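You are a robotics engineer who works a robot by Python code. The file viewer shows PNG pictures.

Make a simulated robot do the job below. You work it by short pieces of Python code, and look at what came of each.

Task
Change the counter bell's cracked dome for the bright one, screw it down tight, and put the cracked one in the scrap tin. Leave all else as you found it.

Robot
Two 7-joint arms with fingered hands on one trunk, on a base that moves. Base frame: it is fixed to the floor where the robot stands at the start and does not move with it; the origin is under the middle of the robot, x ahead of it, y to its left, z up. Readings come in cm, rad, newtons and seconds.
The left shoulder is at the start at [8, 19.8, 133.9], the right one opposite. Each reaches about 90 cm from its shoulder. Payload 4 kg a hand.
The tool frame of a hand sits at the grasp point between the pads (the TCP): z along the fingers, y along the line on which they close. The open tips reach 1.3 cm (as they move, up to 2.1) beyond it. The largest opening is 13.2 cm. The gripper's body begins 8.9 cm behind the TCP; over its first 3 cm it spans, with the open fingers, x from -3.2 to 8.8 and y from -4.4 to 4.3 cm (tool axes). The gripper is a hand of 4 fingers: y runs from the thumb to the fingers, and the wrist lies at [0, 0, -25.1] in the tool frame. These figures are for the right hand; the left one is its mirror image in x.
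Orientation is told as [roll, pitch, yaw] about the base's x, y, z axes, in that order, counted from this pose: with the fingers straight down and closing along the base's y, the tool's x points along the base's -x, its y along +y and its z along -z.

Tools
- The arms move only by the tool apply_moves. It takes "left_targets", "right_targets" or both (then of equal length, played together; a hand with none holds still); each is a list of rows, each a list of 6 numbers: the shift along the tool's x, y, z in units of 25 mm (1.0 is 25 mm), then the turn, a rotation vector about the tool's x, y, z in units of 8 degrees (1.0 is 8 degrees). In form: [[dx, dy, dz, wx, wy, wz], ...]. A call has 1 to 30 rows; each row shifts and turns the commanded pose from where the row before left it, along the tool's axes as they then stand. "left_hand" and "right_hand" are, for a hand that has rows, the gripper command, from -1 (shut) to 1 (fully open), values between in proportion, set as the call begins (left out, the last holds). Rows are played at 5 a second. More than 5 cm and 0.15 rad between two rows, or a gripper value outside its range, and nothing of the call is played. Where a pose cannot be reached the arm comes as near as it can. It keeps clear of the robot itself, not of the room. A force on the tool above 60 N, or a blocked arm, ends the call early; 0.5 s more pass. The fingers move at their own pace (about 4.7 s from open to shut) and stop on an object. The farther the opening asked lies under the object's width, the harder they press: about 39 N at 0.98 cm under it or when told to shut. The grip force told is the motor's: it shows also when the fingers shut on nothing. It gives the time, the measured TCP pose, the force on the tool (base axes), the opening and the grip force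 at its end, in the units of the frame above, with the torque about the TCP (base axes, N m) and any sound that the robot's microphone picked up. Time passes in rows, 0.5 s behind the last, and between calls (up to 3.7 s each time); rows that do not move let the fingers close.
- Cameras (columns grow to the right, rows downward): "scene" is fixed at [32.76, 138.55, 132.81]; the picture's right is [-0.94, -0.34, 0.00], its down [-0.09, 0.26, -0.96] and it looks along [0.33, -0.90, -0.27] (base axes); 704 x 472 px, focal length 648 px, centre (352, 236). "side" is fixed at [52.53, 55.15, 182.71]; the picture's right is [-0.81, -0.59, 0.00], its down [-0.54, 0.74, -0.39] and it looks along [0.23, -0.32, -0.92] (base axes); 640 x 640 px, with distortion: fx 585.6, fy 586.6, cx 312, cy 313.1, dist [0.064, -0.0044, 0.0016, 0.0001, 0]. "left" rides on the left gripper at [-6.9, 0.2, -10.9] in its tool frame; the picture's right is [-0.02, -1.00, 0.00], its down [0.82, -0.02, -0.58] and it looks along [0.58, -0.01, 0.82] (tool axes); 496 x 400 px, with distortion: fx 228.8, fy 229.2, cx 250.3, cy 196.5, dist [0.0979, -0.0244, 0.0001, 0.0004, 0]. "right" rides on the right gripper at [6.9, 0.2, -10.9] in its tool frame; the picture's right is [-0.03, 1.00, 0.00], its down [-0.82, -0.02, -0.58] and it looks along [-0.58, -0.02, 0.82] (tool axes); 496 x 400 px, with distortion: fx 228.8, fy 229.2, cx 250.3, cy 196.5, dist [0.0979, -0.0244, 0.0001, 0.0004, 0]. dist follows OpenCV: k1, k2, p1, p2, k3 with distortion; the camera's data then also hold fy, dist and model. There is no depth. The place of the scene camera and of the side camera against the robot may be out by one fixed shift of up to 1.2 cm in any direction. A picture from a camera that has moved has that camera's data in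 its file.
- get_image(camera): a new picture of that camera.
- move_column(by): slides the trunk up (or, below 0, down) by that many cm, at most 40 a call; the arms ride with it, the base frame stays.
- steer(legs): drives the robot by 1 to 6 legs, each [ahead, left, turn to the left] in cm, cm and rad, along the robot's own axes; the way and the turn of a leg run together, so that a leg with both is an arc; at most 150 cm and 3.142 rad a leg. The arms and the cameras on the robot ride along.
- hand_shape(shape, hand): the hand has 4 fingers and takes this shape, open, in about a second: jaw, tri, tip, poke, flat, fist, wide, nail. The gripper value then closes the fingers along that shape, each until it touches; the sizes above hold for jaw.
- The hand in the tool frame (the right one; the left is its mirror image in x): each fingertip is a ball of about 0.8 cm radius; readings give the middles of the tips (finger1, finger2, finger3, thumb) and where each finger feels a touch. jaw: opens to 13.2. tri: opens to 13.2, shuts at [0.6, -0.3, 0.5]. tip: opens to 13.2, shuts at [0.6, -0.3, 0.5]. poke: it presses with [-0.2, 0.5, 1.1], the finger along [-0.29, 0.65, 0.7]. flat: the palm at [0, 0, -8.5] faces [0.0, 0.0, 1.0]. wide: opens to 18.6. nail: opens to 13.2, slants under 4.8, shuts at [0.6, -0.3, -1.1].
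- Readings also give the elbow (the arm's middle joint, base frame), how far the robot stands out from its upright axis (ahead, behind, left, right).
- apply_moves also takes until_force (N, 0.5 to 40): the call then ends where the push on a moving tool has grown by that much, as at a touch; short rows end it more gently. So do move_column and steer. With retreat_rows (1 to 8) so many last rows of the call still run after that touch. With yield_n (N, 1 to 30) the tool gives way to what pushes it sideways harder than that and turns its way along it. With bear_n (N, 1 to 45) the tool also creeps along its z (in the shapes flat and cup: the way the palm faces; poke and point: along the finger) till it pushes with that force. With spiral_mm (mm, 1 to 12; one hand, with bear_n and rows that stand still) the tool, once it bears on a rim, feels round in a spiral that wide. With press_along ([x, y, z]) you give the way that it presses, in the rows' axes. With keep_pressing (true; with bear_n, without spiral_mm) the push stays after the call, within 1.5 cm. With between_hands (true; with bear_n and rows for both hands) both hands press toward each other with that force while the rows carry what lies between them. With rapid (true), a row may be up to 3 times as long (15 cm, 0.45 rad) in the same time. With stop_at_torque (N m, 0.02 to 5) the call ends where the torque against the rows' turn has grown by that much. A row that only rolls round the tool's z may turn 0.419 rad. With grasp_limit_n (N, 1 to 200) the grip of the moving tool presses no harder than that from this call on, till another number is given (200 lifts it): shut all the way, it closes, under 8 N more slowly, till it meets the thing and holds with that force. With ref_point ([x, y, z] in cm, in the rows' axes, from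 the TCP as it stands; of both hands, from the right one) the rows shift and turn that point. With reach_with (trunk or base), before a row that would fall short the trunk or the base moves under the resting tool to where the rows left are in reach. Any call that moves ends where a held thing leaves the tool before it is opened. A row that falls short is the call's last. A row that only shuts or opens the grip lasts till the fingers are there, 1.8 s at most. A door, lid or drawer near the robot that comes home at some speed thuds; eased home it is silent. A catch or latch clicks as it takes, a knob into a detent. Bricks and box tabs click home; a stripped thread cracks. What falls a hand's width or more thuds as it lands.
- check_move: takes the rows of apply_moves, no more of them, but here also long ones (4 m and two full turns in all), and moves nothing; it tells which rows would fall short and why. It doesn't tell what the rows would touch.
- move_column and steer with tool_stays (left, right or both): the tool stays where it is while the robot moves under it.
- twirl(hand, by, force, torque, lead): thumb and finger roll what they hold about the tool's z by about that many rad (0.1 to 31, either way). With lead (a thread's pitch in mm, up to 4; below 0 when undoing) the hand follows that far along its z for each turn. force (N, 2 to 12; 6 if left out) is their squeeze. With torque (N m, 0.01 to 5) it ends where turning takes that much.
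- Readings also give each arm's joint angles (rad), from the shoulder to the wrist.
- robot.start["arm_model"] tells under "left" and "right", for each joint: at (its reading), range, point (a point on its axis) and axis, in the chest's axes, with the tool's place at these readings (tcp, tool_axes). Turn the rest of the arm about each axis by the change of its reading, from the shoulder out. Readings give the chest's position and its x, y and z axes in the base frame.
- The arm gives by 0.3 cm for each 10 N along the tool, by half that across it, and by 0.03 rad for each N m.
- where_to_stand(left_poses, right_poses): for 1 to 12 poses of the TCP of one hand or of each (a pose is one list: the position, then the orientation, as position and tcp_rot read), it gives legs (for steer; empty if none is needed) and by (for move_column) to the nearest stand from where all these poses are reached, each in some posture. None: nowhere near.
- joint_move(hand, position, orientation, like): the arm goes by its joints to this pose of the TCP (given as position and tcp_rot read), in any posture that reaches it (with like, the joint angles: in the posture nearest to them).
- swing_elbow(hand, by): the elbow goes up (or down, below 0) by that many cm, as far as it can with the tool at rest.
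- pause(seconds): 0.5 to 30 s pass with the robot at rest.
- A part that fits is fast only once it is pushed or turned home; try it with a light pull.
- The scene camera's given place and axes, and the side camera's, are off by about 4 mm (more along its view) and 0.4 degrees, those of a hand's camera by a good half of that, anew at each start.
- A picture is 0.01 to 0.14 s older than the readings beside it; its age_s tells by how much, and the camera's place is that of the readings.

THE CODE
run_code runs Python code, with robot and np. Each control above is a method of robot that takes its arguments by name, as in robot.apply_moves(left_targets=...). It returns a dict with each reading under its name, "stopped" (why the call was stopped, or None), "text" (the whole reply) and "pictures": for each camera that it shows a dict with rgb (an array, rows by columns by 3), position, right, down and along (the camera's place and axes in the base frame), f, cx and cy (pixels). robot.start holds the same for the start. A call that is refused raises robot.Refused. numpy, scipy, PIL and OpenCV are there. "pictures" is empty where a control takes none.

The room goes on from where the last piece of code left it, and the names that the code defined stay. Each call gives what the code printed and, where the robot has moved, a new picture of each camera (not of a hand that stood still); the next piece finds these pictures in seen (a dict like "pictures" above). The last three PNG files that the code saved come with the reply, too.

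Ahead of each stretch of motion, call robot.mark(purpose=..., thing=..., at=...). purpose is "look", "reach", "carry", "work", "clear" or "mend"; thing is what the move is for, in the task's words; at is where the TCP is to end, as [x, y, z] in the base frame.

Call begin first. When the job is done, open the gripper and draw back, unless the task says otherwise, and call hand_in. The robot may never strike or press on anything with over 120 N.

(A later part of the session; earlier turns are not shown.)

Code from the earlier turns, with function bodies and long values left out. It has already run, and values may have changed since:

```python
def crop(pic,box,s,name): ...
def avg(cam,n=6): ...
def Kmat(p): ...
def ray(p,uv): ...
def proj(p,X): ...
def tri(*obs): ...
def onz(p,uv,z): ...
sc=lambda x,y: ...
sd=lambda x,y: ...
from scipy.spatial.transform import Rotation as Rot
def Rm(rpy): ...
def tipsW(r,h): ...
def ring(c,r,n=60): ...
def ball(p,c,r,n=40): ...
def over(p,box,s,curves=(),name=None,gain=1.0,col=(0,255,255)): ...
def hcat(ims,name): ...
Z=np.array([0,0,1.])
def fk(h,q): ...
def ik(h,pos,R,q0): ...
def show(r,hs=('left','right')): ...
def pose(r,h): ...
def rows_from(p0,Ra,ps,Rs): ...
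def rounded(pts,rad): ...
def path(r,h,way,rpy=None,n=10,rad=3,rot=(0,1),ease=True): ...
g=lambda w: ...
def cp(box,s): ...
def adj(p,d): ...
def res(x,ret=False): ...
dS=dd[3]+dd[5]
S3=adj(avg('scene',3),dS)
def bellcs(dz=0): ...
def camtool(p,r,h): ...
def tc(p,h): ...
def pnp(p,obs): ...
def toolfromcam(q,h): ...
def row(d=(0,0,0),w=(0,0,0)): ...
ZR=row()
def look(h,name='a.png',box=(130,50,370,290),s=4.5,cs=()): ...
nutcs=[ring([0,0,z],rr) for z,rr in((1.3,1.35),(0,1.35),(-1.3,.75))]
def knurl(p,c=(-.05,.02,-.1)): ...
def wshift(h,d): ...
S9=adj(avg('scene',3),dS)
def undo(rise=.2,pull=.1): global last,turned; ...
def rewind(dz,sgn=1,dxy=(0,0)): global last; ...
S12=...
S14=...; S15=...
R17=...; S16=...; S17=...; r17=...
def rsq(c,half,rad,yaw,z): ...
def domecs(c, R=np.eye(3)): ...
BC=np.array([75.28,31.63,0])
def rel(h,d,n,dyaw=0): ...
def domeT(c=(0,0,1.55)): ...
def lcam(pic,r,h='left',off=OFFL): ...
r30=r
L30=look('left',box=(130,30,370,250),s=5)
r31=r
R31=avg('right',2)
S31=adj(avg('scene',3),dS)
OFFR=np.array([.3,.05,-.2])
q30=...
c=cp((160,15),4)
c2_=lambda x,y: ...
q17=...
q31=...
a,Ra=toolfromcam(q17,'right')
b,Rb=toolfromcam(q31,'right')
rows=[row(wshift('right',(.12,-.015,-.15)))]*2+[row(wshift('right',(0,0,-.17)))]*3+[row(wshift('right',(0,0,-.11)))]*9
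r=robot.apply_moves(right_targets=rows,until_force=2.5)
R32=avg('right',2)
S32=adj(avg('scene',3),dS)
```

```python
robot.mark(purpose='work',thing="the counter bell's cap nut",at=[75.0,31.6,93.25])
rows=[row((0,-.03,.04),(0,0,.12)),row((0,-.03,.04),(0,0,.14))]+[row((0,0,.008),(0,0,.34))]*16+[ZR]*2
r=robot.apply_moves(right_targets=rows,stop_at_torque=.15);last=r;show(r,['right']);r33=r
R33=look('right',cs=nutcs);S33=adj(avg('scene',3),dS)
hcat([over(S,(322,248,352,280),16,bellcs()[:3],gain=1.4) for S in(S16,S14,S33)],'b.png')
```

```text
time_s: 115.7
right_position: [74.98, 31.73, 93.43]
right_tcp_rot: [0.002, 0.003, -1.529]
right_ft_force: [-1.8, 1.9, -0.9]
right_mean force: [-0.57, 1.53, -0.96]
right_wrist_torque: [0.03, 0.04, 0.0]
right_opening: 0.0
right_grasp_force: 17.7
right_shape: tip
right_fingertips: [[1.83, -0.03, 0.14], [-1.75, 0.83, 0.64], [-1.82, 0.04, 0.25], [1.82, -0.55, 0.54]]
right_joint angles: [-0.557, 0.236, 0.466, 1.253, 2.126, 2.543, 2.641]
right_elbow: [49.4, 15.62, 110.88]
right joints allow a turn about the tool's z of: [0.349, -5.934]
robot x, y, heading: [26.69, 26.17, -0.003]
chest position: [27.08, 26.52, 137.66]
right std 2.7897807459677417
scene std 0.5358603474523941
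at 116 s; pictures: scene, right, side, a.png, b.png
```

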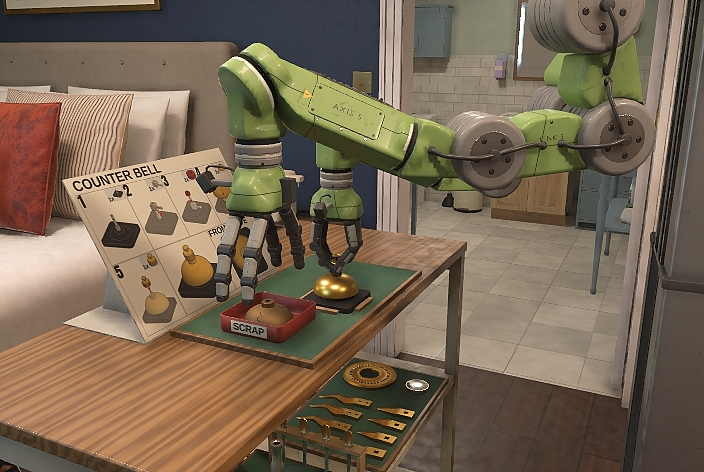

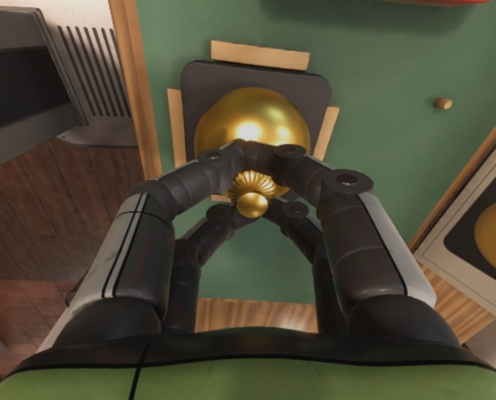

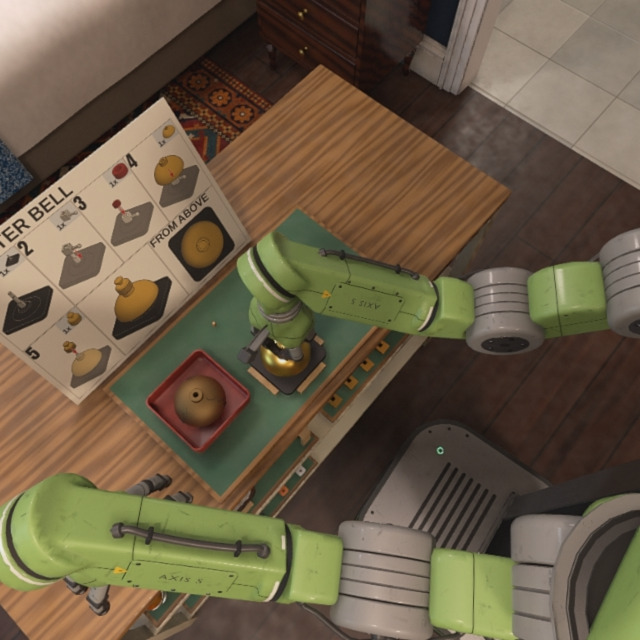

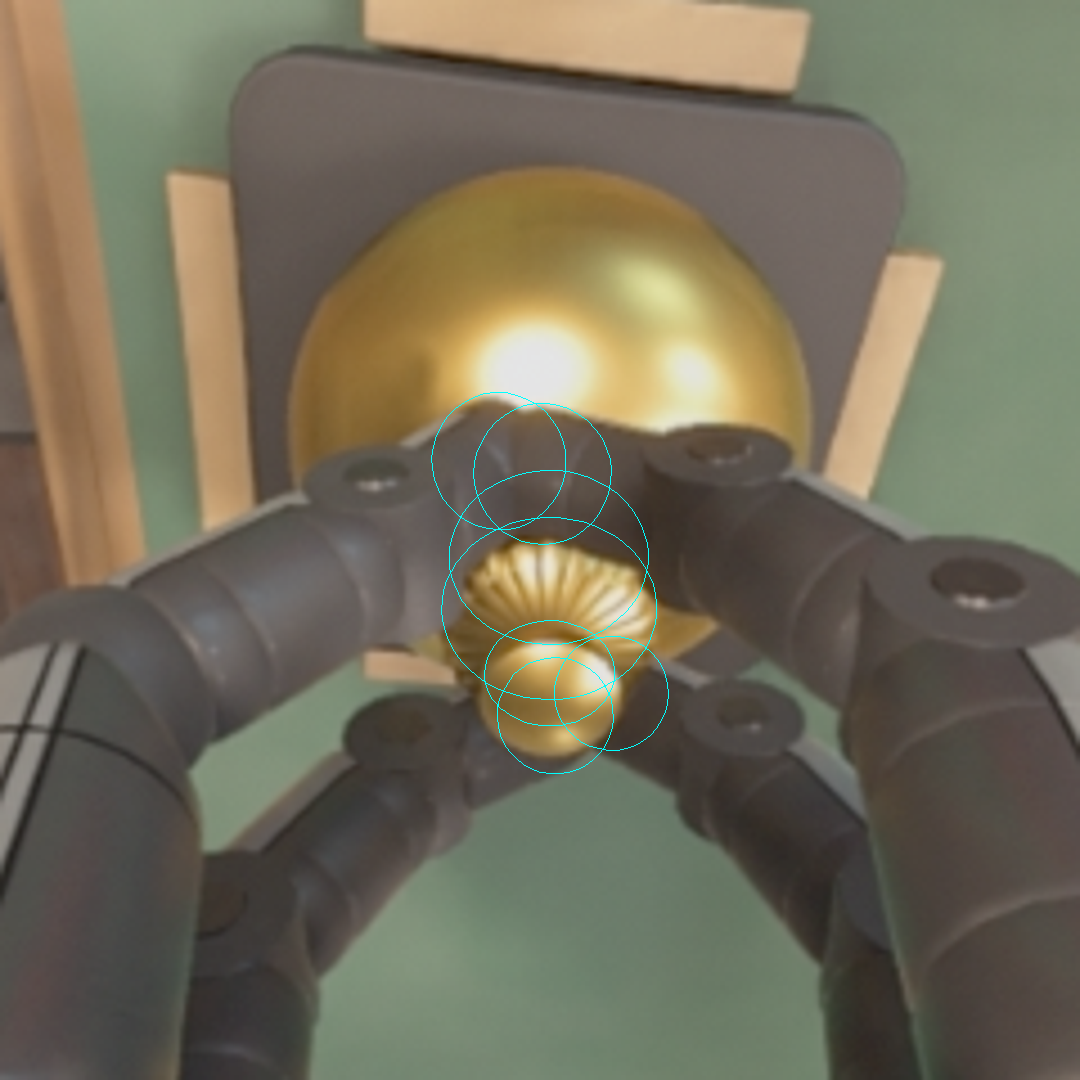

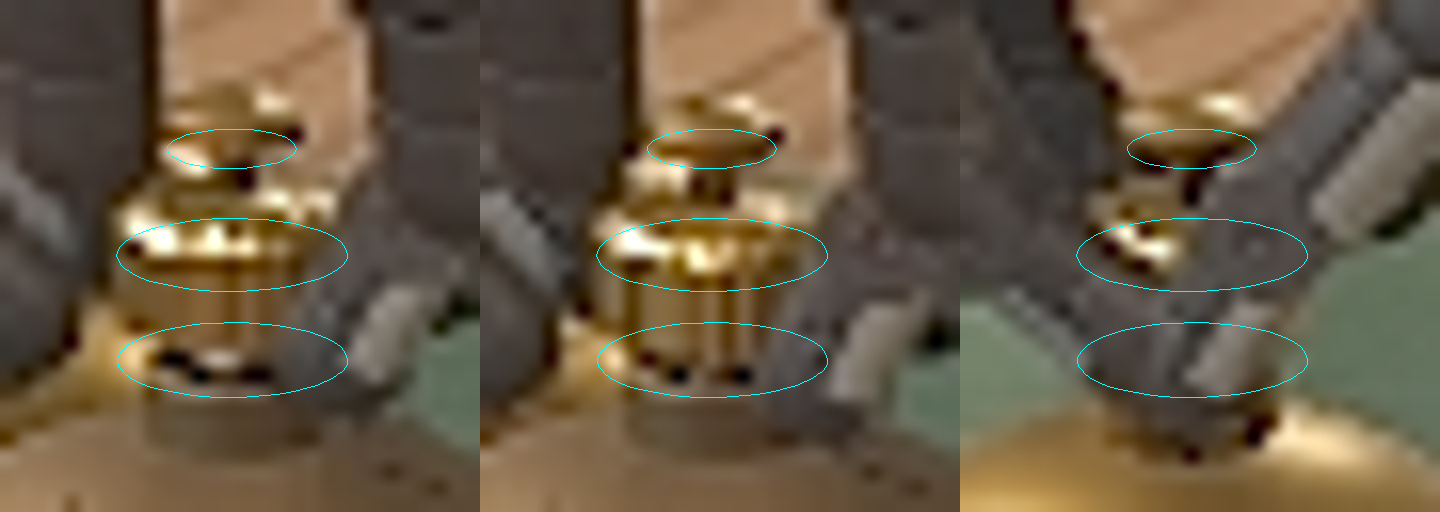

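```python
def screw(lead=.12,tq=.12,lim=18):
    global last
    r=robot.apply_moves(right_targets=[ZR]*6+[row((0,0,lead/16),(0,0,5.7/16))]*16,right_hand=-1,grasp_limit_n=lim,stop_at_torque=tq)
    last=r;show(r,['right']);return r
r=rewind(.05,-1)
if r['stopped'] is None:
    S34=adj(avg('scene',2),dS);R34=look('right','c.png',cs=nutcs)
    r35=screw()
    R35=look('right',cs=nutcs);S35=adj(avg('scene',3),dS)
    hcat([over(S,(322,248,352,280),16,bellcs()[:3],gain=1.4) for S in(S34,S12,S35)],'b.png')
```

```text
rewind None [74.94, 31.82, 93.53] [0.003, 0.005, -2.105] [0.2, -0.2, -0.4] [6.109, -0.349]
scene std 0.3982634541923472
right std 2.8160895497311826
time_s: 126.6
right_position: [75.03, 31.74, 93.57]
right_tcp_rot: [-0.001, 0.0, -1.528]
right_ft_force: [-2.0, -1.7, -0.6]
right_wrist_torque: [-0.02, 0.03, 0.02]
right_opening: 0.01
right_grasp_force: 17.8
right_shape: tip
right_fingertips: [[1.81, 0.56, 0.47], [-1.8, 0.57, 0.53], [-1.75, -0.1, 0.29], [1.9, -0.39, 0.51]]
right_joint angles: [-0.56, 0.291, 0.346, 1.335, 2.086, 2.592, 2.601]
right_elbow: [49.97, 15.62, 109.93]
right joints allow a turn about the tool's z of: [0.349, -5.934]
robot x, y, heading: [26.69, 26.17, -0.003]
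chest position: [27.1, 26.44, 137.65]
right std 1.409779065860215
scene std 0.5356563580200523
at 127 s; pictures: scene, side, c.png, a.png, b.png
```

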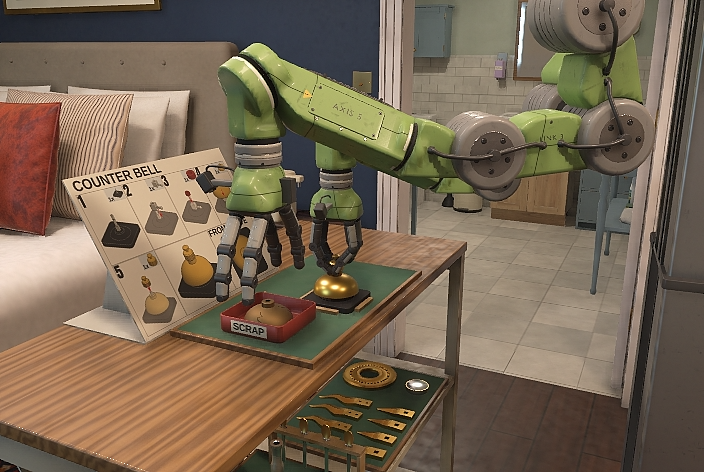

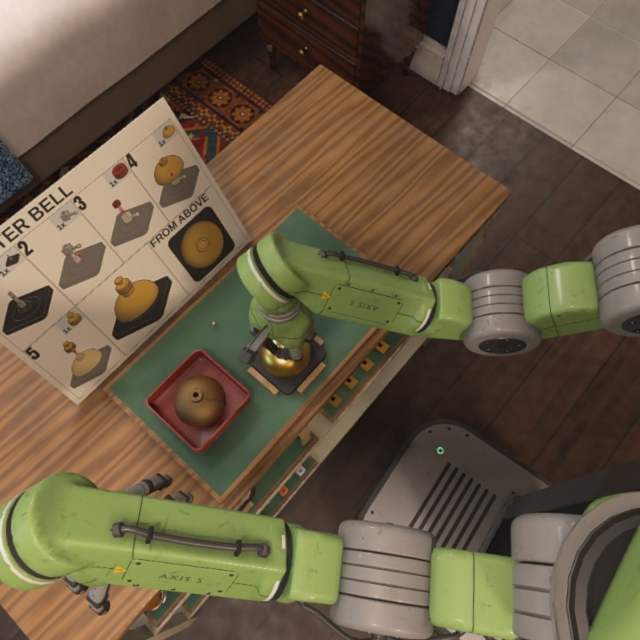

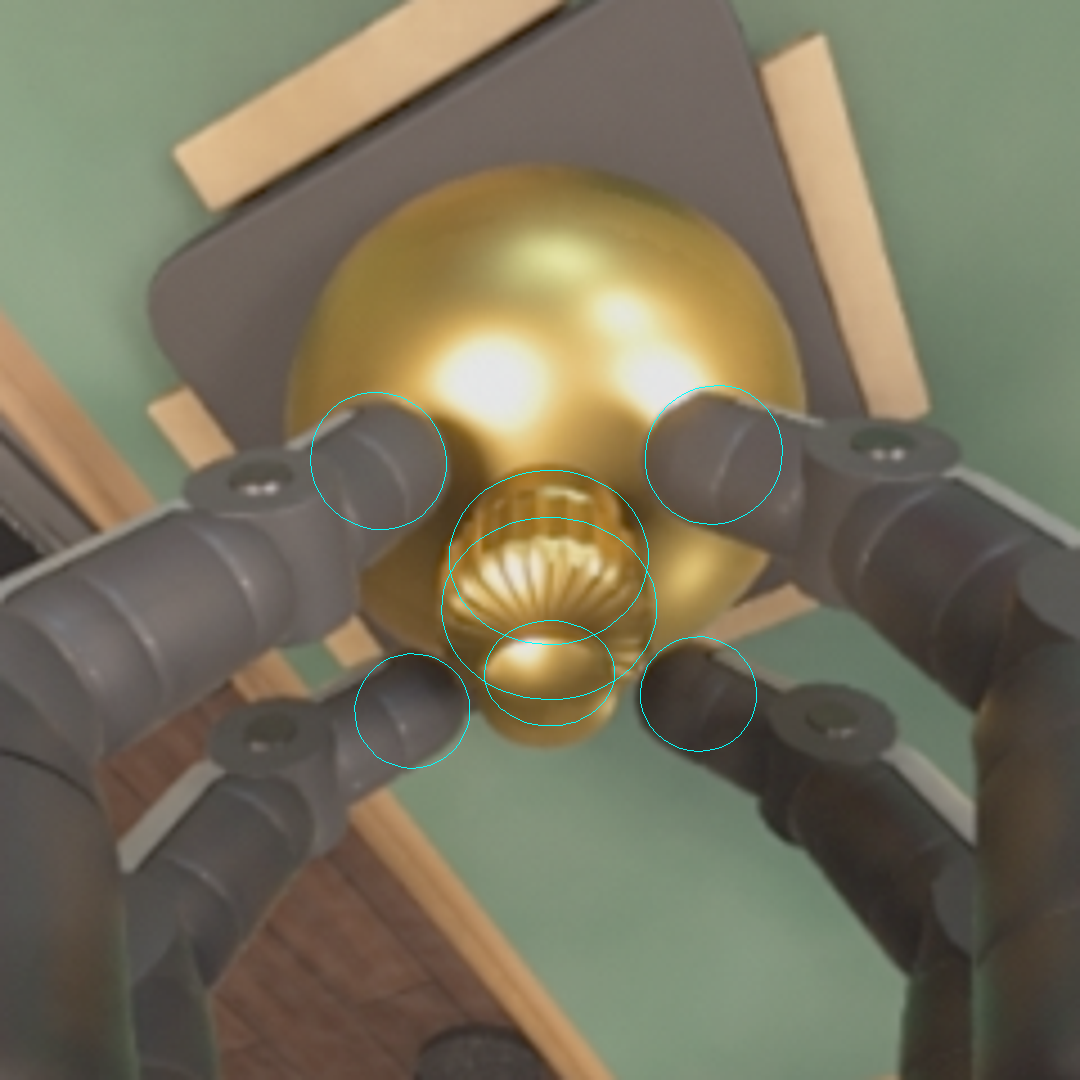

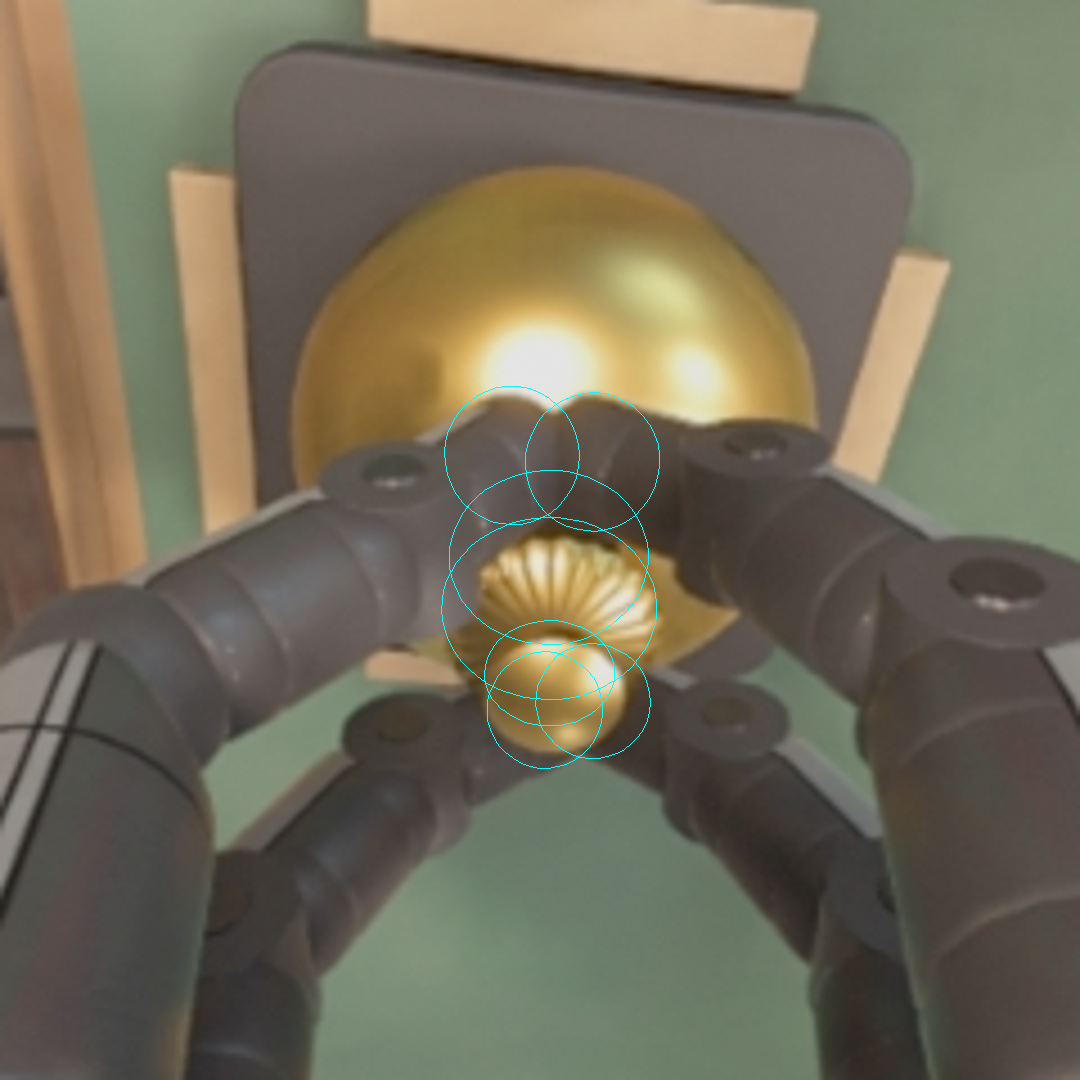

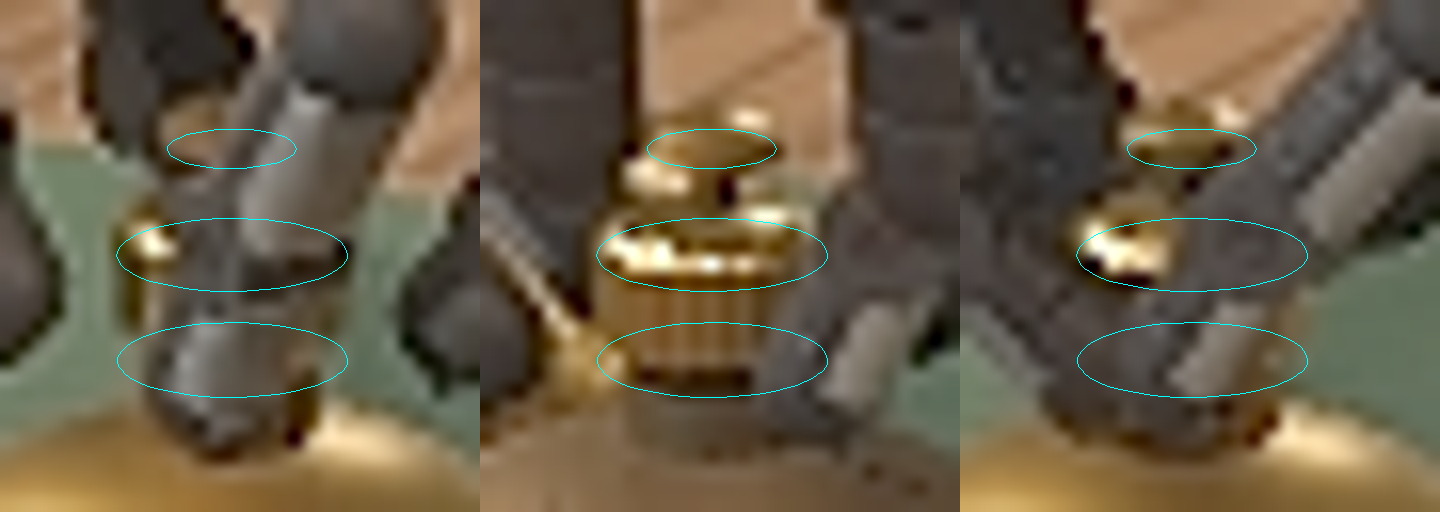

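```python
r=rewind(.03,-1,dxy=(-.02,-.03))
if r['stopped'] is None:
    r36=screw(lead=.12)
    R36=look('right',cs=nutcs);S36=adj(avg('scene',3),dS)
    hcat([over(S,(322,248,352,280),16,bellcs()[:3],gain=1.4) for S in(S35,S9,S36)],'b.png')
```

```text
rewind None [75.07, 31.78, 93.58] [0.002, 0.003, -2.105] [-0.4, -0.4, -0.2] [6.109, -0.349]
time_s: 137.4
right_position: [75.03, 31.62, 93.21]
right_tcp_rot: [0.002, 0.002, -1.527]
right_ft_force: [1.9, -0.5, -0.6]
right_wrist_torque: [0.0, -0.03, 0.03]
right_opening: 0.02
right_grasp_force: 18.3
right_shape: tip
right_fingertips: [[1.75, 0.51, 0.44], [-1.76, 0.45, 0.53], [-1.76, -0.51, 0.41], [1.9, -0.47, 0.44]]
right_joint angles: [-0.56, 0.288, 0.339, 1.335, 2.11, 2.56, 2.623]
right_elbow: [49.42, 15.72, 110.58]
right joints allow a turn about the tool's z of: [0.349, -5.934]
robot x, y, heading: [26.7, 26.17, -0.003]
chest position: [27.18, 26.54, 137.82]
right std 0.9438323252688172
scene std 0.5362877782827074
at 137 s; pictures: scene, side, a.png, b.png
```

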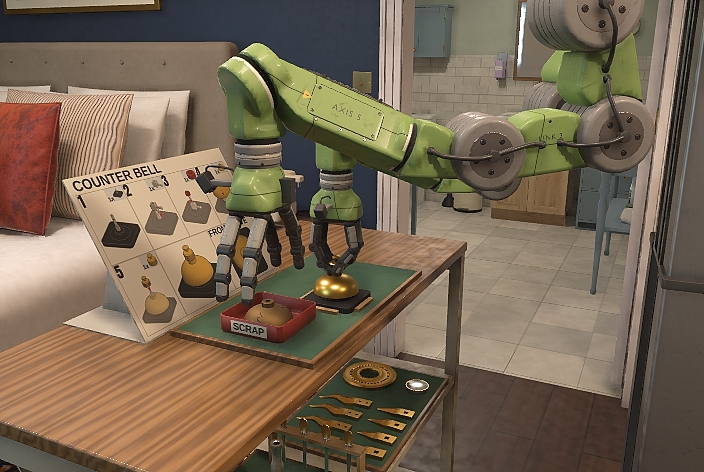

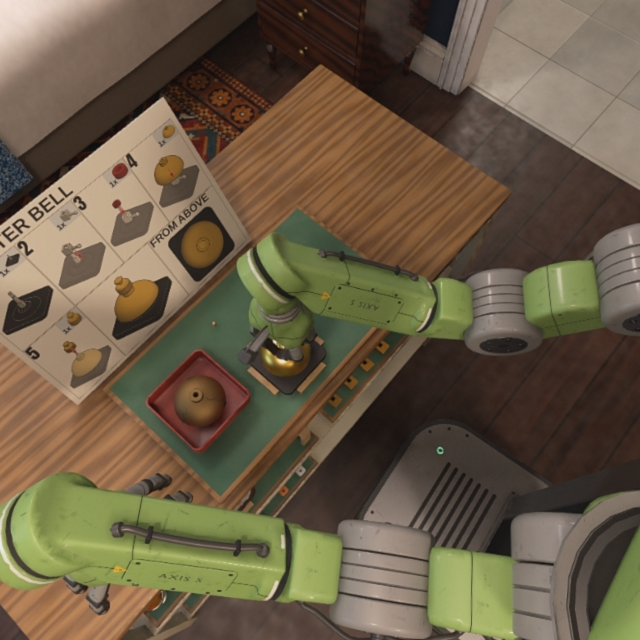

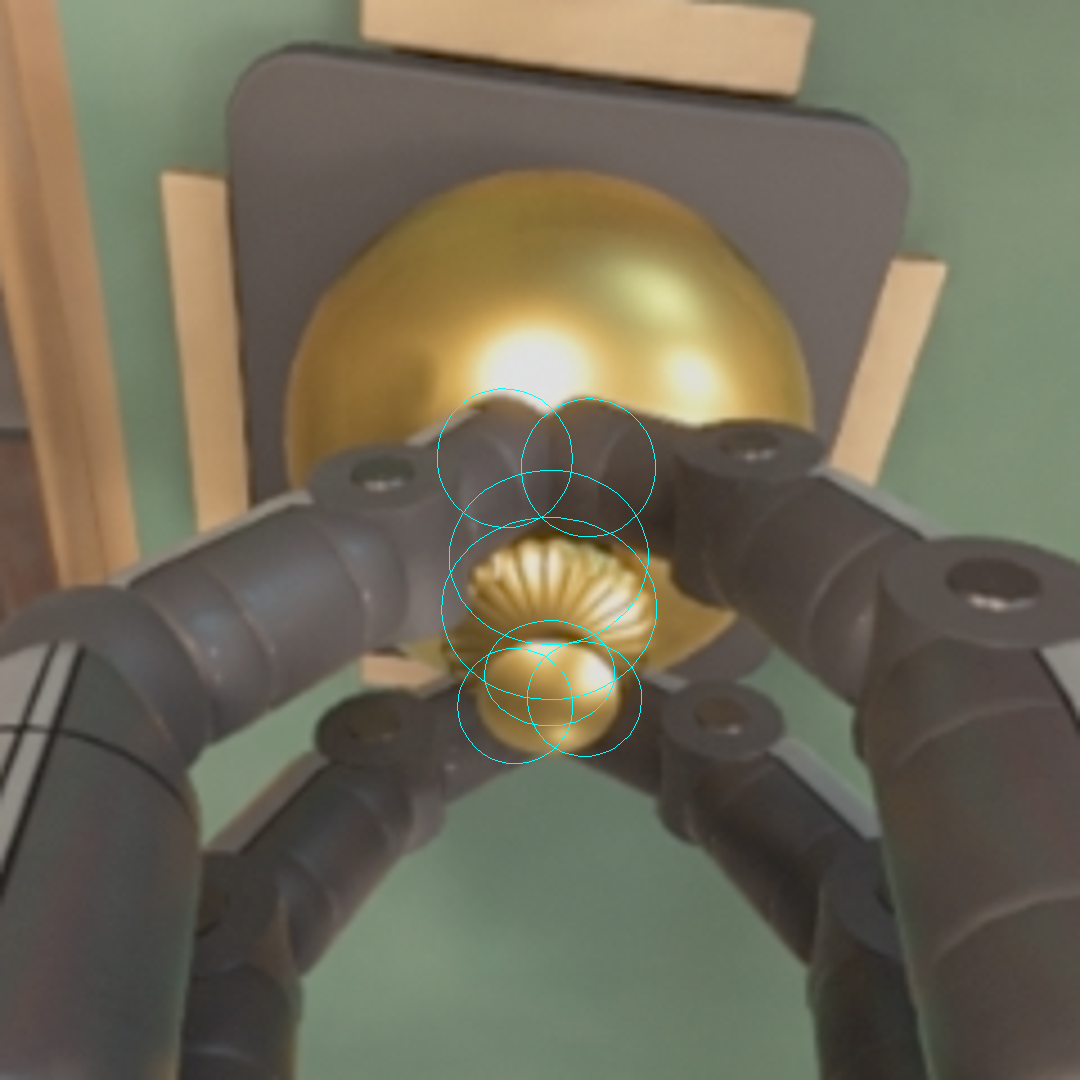

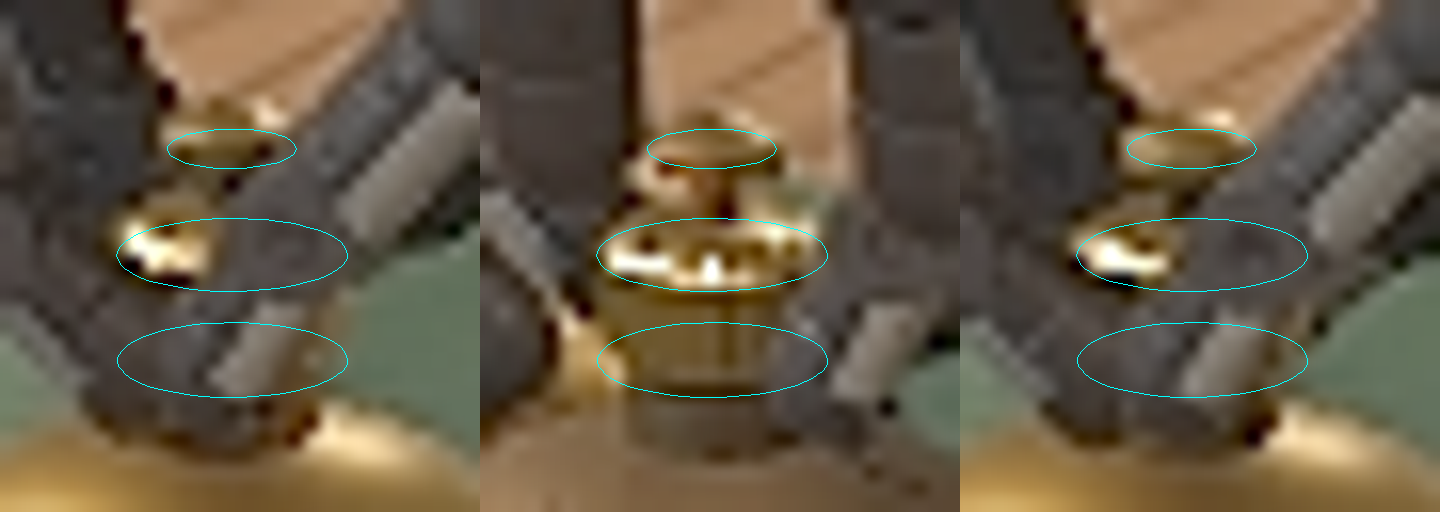

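```python
r=rewind(.10,-1,dxy=(0,-.02))
if r['stopped'] is None:
    r37=screw(lead=.12)
    R37=look('right',cs=nutcs);S37=adj(avg('scene',3),dS)
    hcat([over(S,(322,248,352,280),16,bellcs()[:3],gain=1.4) for S in(S36,S3,S37)],'b.png')
```

```text
rewind None [74.95, 31.53, 93.23] [0.0, 0.002, -2.105] [-1.2, 0.1, -0.6] [6.109, -0.349]
time_s: 147.7
right_position: [74.88, 31.63, 93.16]
right_tcp_rot: [0.0, 0.003, -1.526]
right_ft_force: [0.9, 1.5, 0.1]
right_wrist_torque: [-0.03, 0.0, 0.0]
right_opening: 0.02
right_grasp_force: 12.8
right_shape: tip
right_fingertips: [[1.81, 0.06, 0.24], [-1.75, 0.81, 0.59], [-1.84, -0.08, 0.15], [2.0, -0.57, 0.54]]
right_joint angles: [-0.559, 0.318, 0.265, 1.386, 2.098, 2.578, 2.609]
right_elbow: [49.54, 15.9, 109.81]
right joints allow a turn about the tool's z of: [0.349, -5.934]
robot x, y, heading: [26.69, 26.17, -0.003]
chest position: [27.09, 26.53, 137.89]
right std 1.5182594086021506
scene std 0.5364652373334021
at 148 s; pictures: scene, side, a.png, b.png
```

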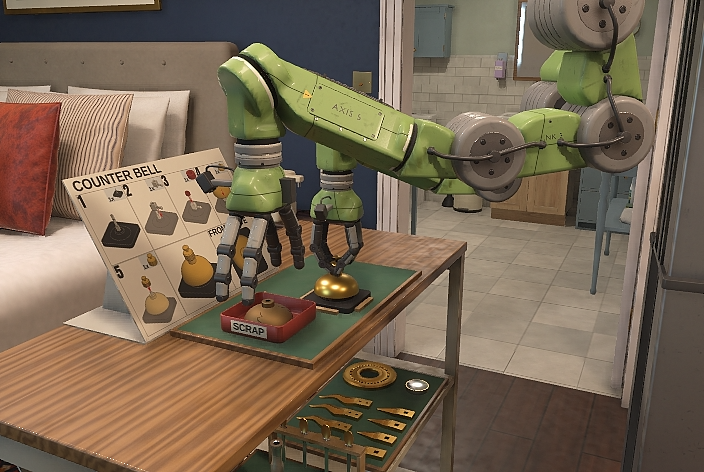

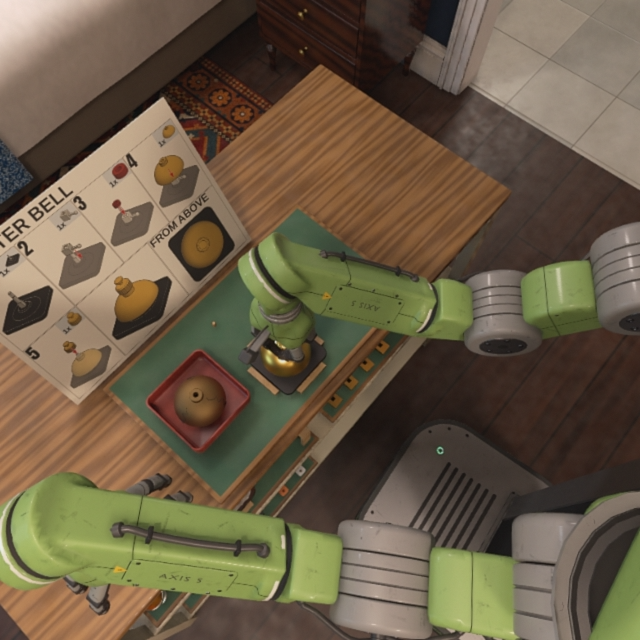

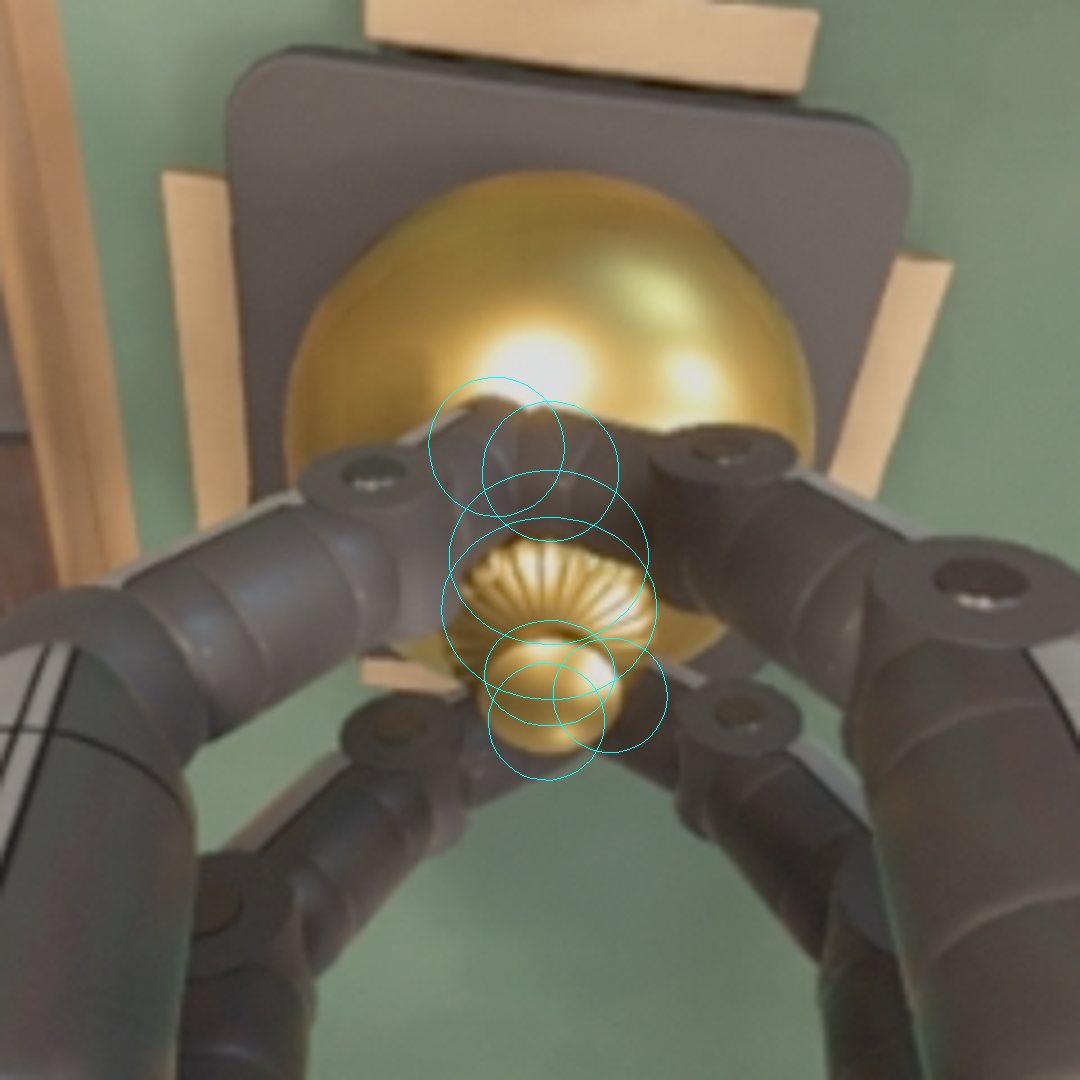

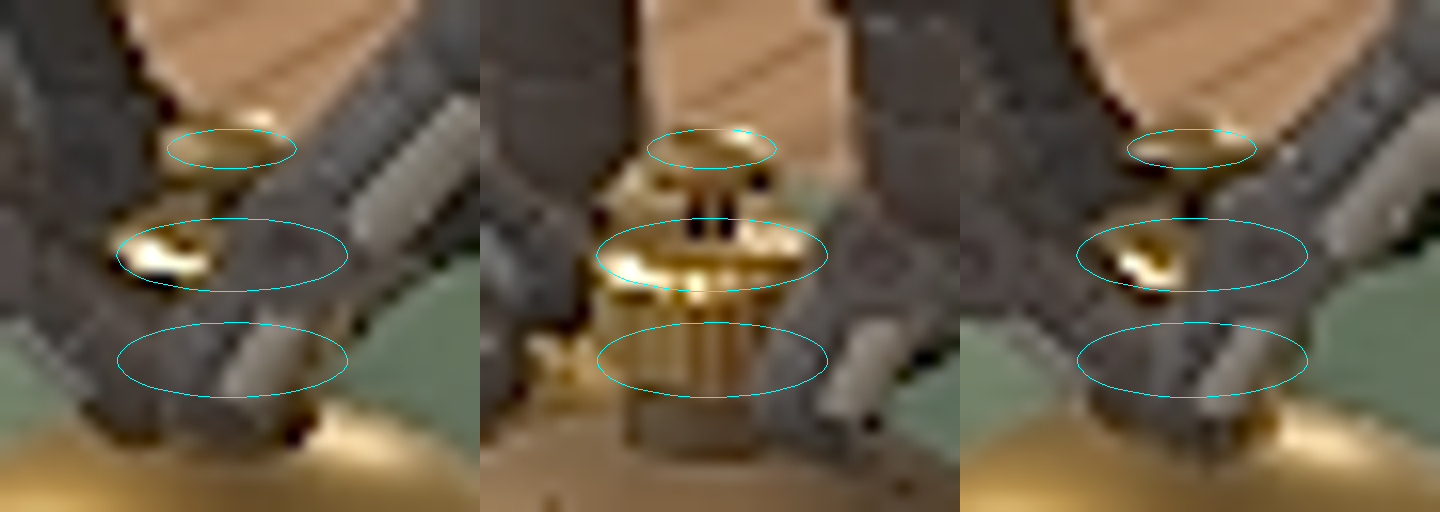

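```python
p0,Ra=pose(last,'right');ps=[];Rs=[];n=24
for i in range(1,n+1):
    Rr=Ra@Rot.from_rotvec([0,0,-3.4*i/n]).as_matrix();Rs.append(Rr)
# pure rolls first (fast), the shift in the last rows of the turn
rolls=[row(w=(0,0,-.4))]*7
Rb=Ra@Rot.from_rotvec([0,0,-2.8]).as_matrix();Rs=[Rb@Rot.from_rotvec([0,0,-.14*i]).as_matrix() for i in range(1,5)]
pe=p0-Rs[-1]@np.array([1.82,0,0.05]);ps=[p0+(pe-p0)*u for u in(.25,.55,.82,1)]
robot.mark(purpose='work',thing="the counter bell's cap nut",at=[float(x) for x in pe])
r=robot.apply_moves(right_targets=[ZR]*5+rolls+rows_from(p0,Rb,ps,Rs),right_hand=g(3.7));last=r;show(r,['right']);r38=r
nutcs2=[c+np.array([1.82,0,-.2]) for c in nutcs]
R38=look('right',cs=nutcs2);S38=adj(avg('scene',3),dS)
hcat([over(S,(314,245,360,285),14,bellcs()[:3],gain=1.4) for S in(S3,S38)],'b.png')
```

```text
time_s: 152.5
right_position: [74.5, 33.33, 93.26]
right_tcp_rot: [-0.002, 0.0, 1.838]
right_ft_force: [-0.4, -0.6, 0.0]
right_wrist_torque: [0.01, -0.01, -0.04]
right_opening: 3.74
right_grasp_force: 0.0
right_shape: tip
right_fingertips: [[1.78, 2.63, 0.55], [-1.77, 2.59, 0.5], [-1.82, -2.62, 0.54], [1.94, -2.63, 0.45]]
right_joint angles: [-0.593, 0.14, 0.721, 1.012, 2.25, 2.377, -0.571]
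right_elbow: [49.42, 16.24, 112.84]
right joints allow a turn about the tool's z of: [3.665, -2.618]
robot x, y, heading: [26.69, 26.17, -0.003]
chest position: [27.06, 26.54, 137.89]
right std 3.2217615927419354
scene std 0.536833788521512
at 153 s; pictures: scene, right, side, a.png, b.png
```

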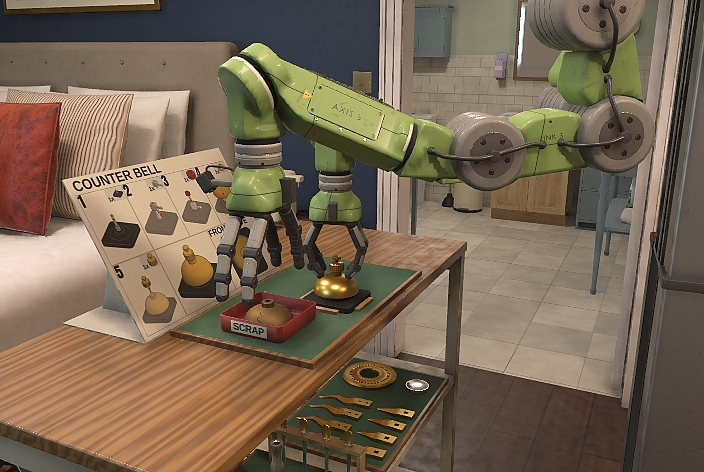

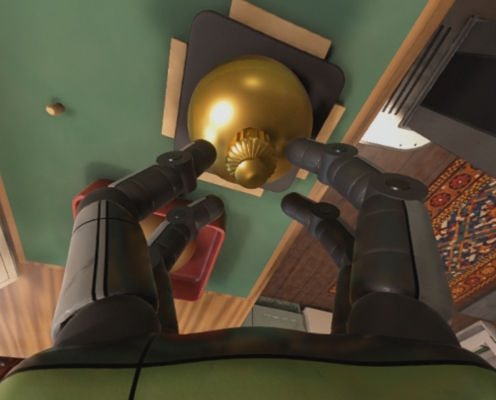

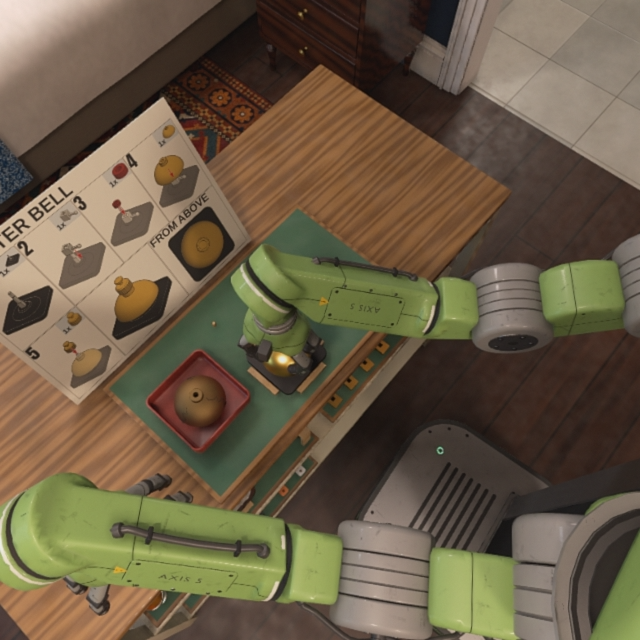

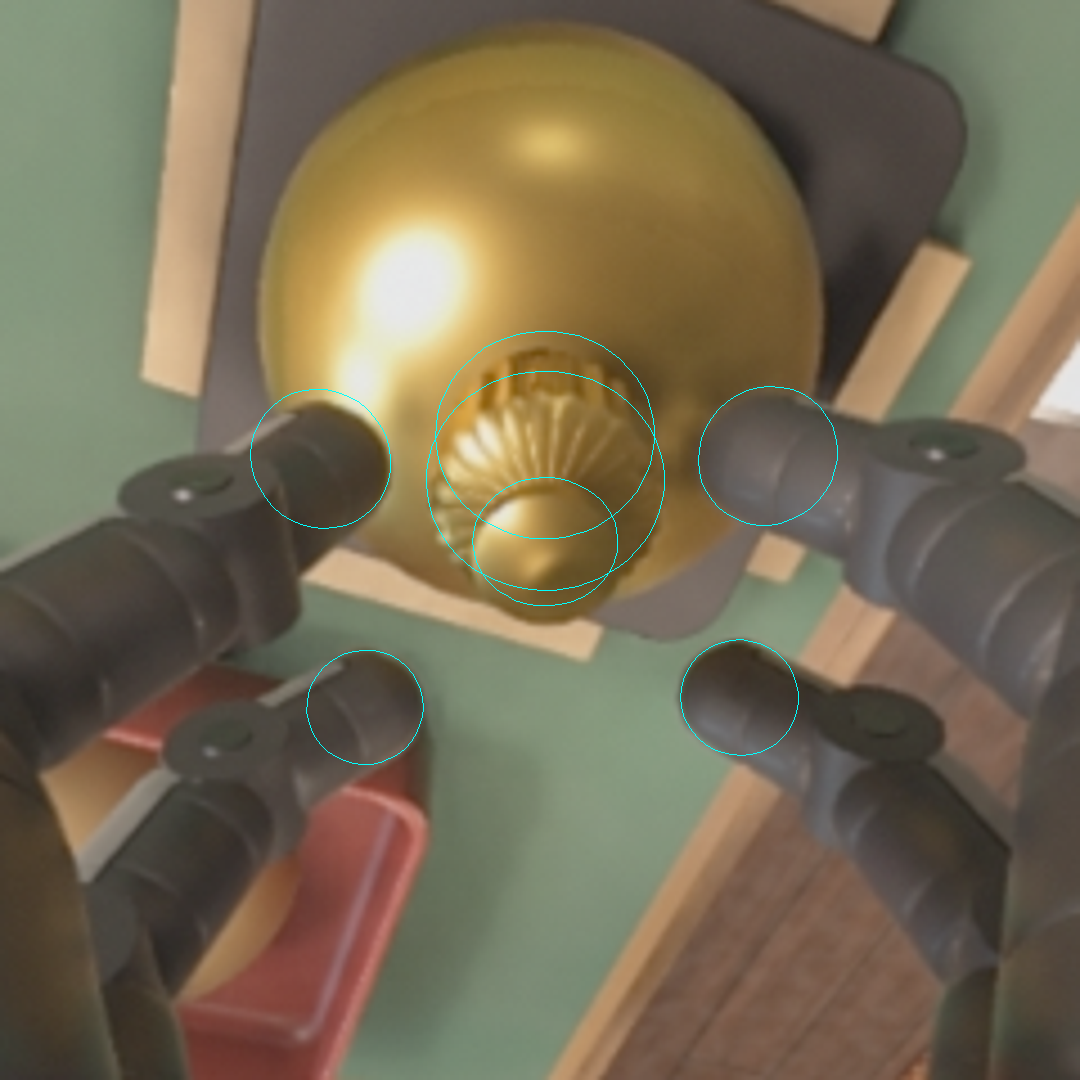

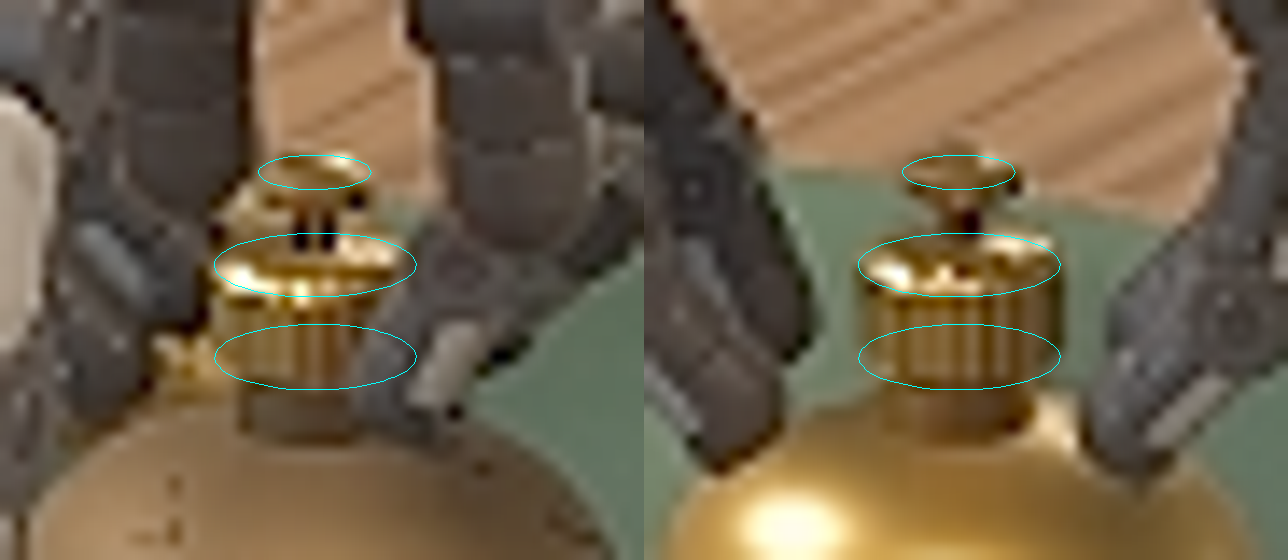

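```python
r=robot.apply_moves(right_targets=[row((-.05,0,0))]+[ZR]*5,right_hand=-1,grasp_limit_n=22);last=r;show(r,['right']);r39=r
R39=look('right','c.png',cs=nutcs2)
ft=np.array(r['right_fingertips'])
if r['stopped'] is None and ft[0,1]-ft[3,1]>3 and np.linalg.norm(r['right_mean force'])<7:
    r=robot.apply_moves(right_targets=[row((0,0,.003),(0,0,.14))]*24,ref_point=[1.81,0,.4],stop_at_torque=.15);last=r;show(r,['right']);r40=r
    R40=look('right',cs=nutcs2);S40=adj(avg('scene',3),dS)
    hcat([over(S,(314,245,360,285),14,bellcs()[:3],gain=1.4) for S in(S3,S40)],'b.png')
```

```text
time_s: 155.5
right_position: [74.55, 33.38, 93.36]
right_tcp_rot: [-0.002, 0.0, 1.838]
right_ft_force: [1.0, -0.6, 0.9]
right_mean force: [0.85, 0.13, 0.21]
right_wrist_torque: [0.02, -0.05, 0.03]
right_opening: 1.31
right_grasp_force: 22.1
right_shape: tip
right_fingertips: [[1.79, 1.8, 0.51], [-1.85, 0.42, 0.38], [-1.81, -0.52, 0.4], [1.89, -1.67, 0.47]]
right_touch: [[1.84, 1.45, 0.46], -, -, [1.91, -1.25, 0.58]]
right_joint angles: [-0.593, 0.141, 0.719, 1.012, 2.251, 2.375, -0.569]
right_elbow: [49.42, 16.24, 112.84]
right joints allow a turn about the tool's z of: [3.665, -2.618]
robot x, y, heading: [26.69, 26.17, -0.003]
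chest position: [27.1, 26.55, 137.89]
right std 0.459020497311828
time_s: 160.9
right_position: [74.96, 30.06, 93.34]
right_tcp_rot: [0.003, 0.0, -1.522]
right_ft_force: [-1.8, 0.8, -0.2]
right_wrist_torque: [0.0, 0.05, 0.15]
right_opening: 1.31
right_grasp_force: 21.9
right_shape: tip
right_fingertips: [[1.79, 1.8, 0.51], [-1.85, 0.42, 0.38], [-1.81, -0.52, 0.4], [1.8, -1.65, 0.51]]
right_touch: [[1.78, 1.31, 0.53], -, -, [1.94, -1.15, 0.51]]
right_joint angles: [-0.525, 0.29, 0.276, 1.417, 2.066, 2.613, 2.541]
right_elbow: [49.19, 14.96, 109.51]
right joints allow a turn about the tool's z of: [0.524, -5.934]
robot x, y, heading: [26.69, 26.17, -0.003]
chest position: [27.02, 26.58, 137.9]
right std 3.2187911626344086
scene std 0.5364242034330704
at 161 s; pictures: scene, right, side, c.png, a.png, b.png
```

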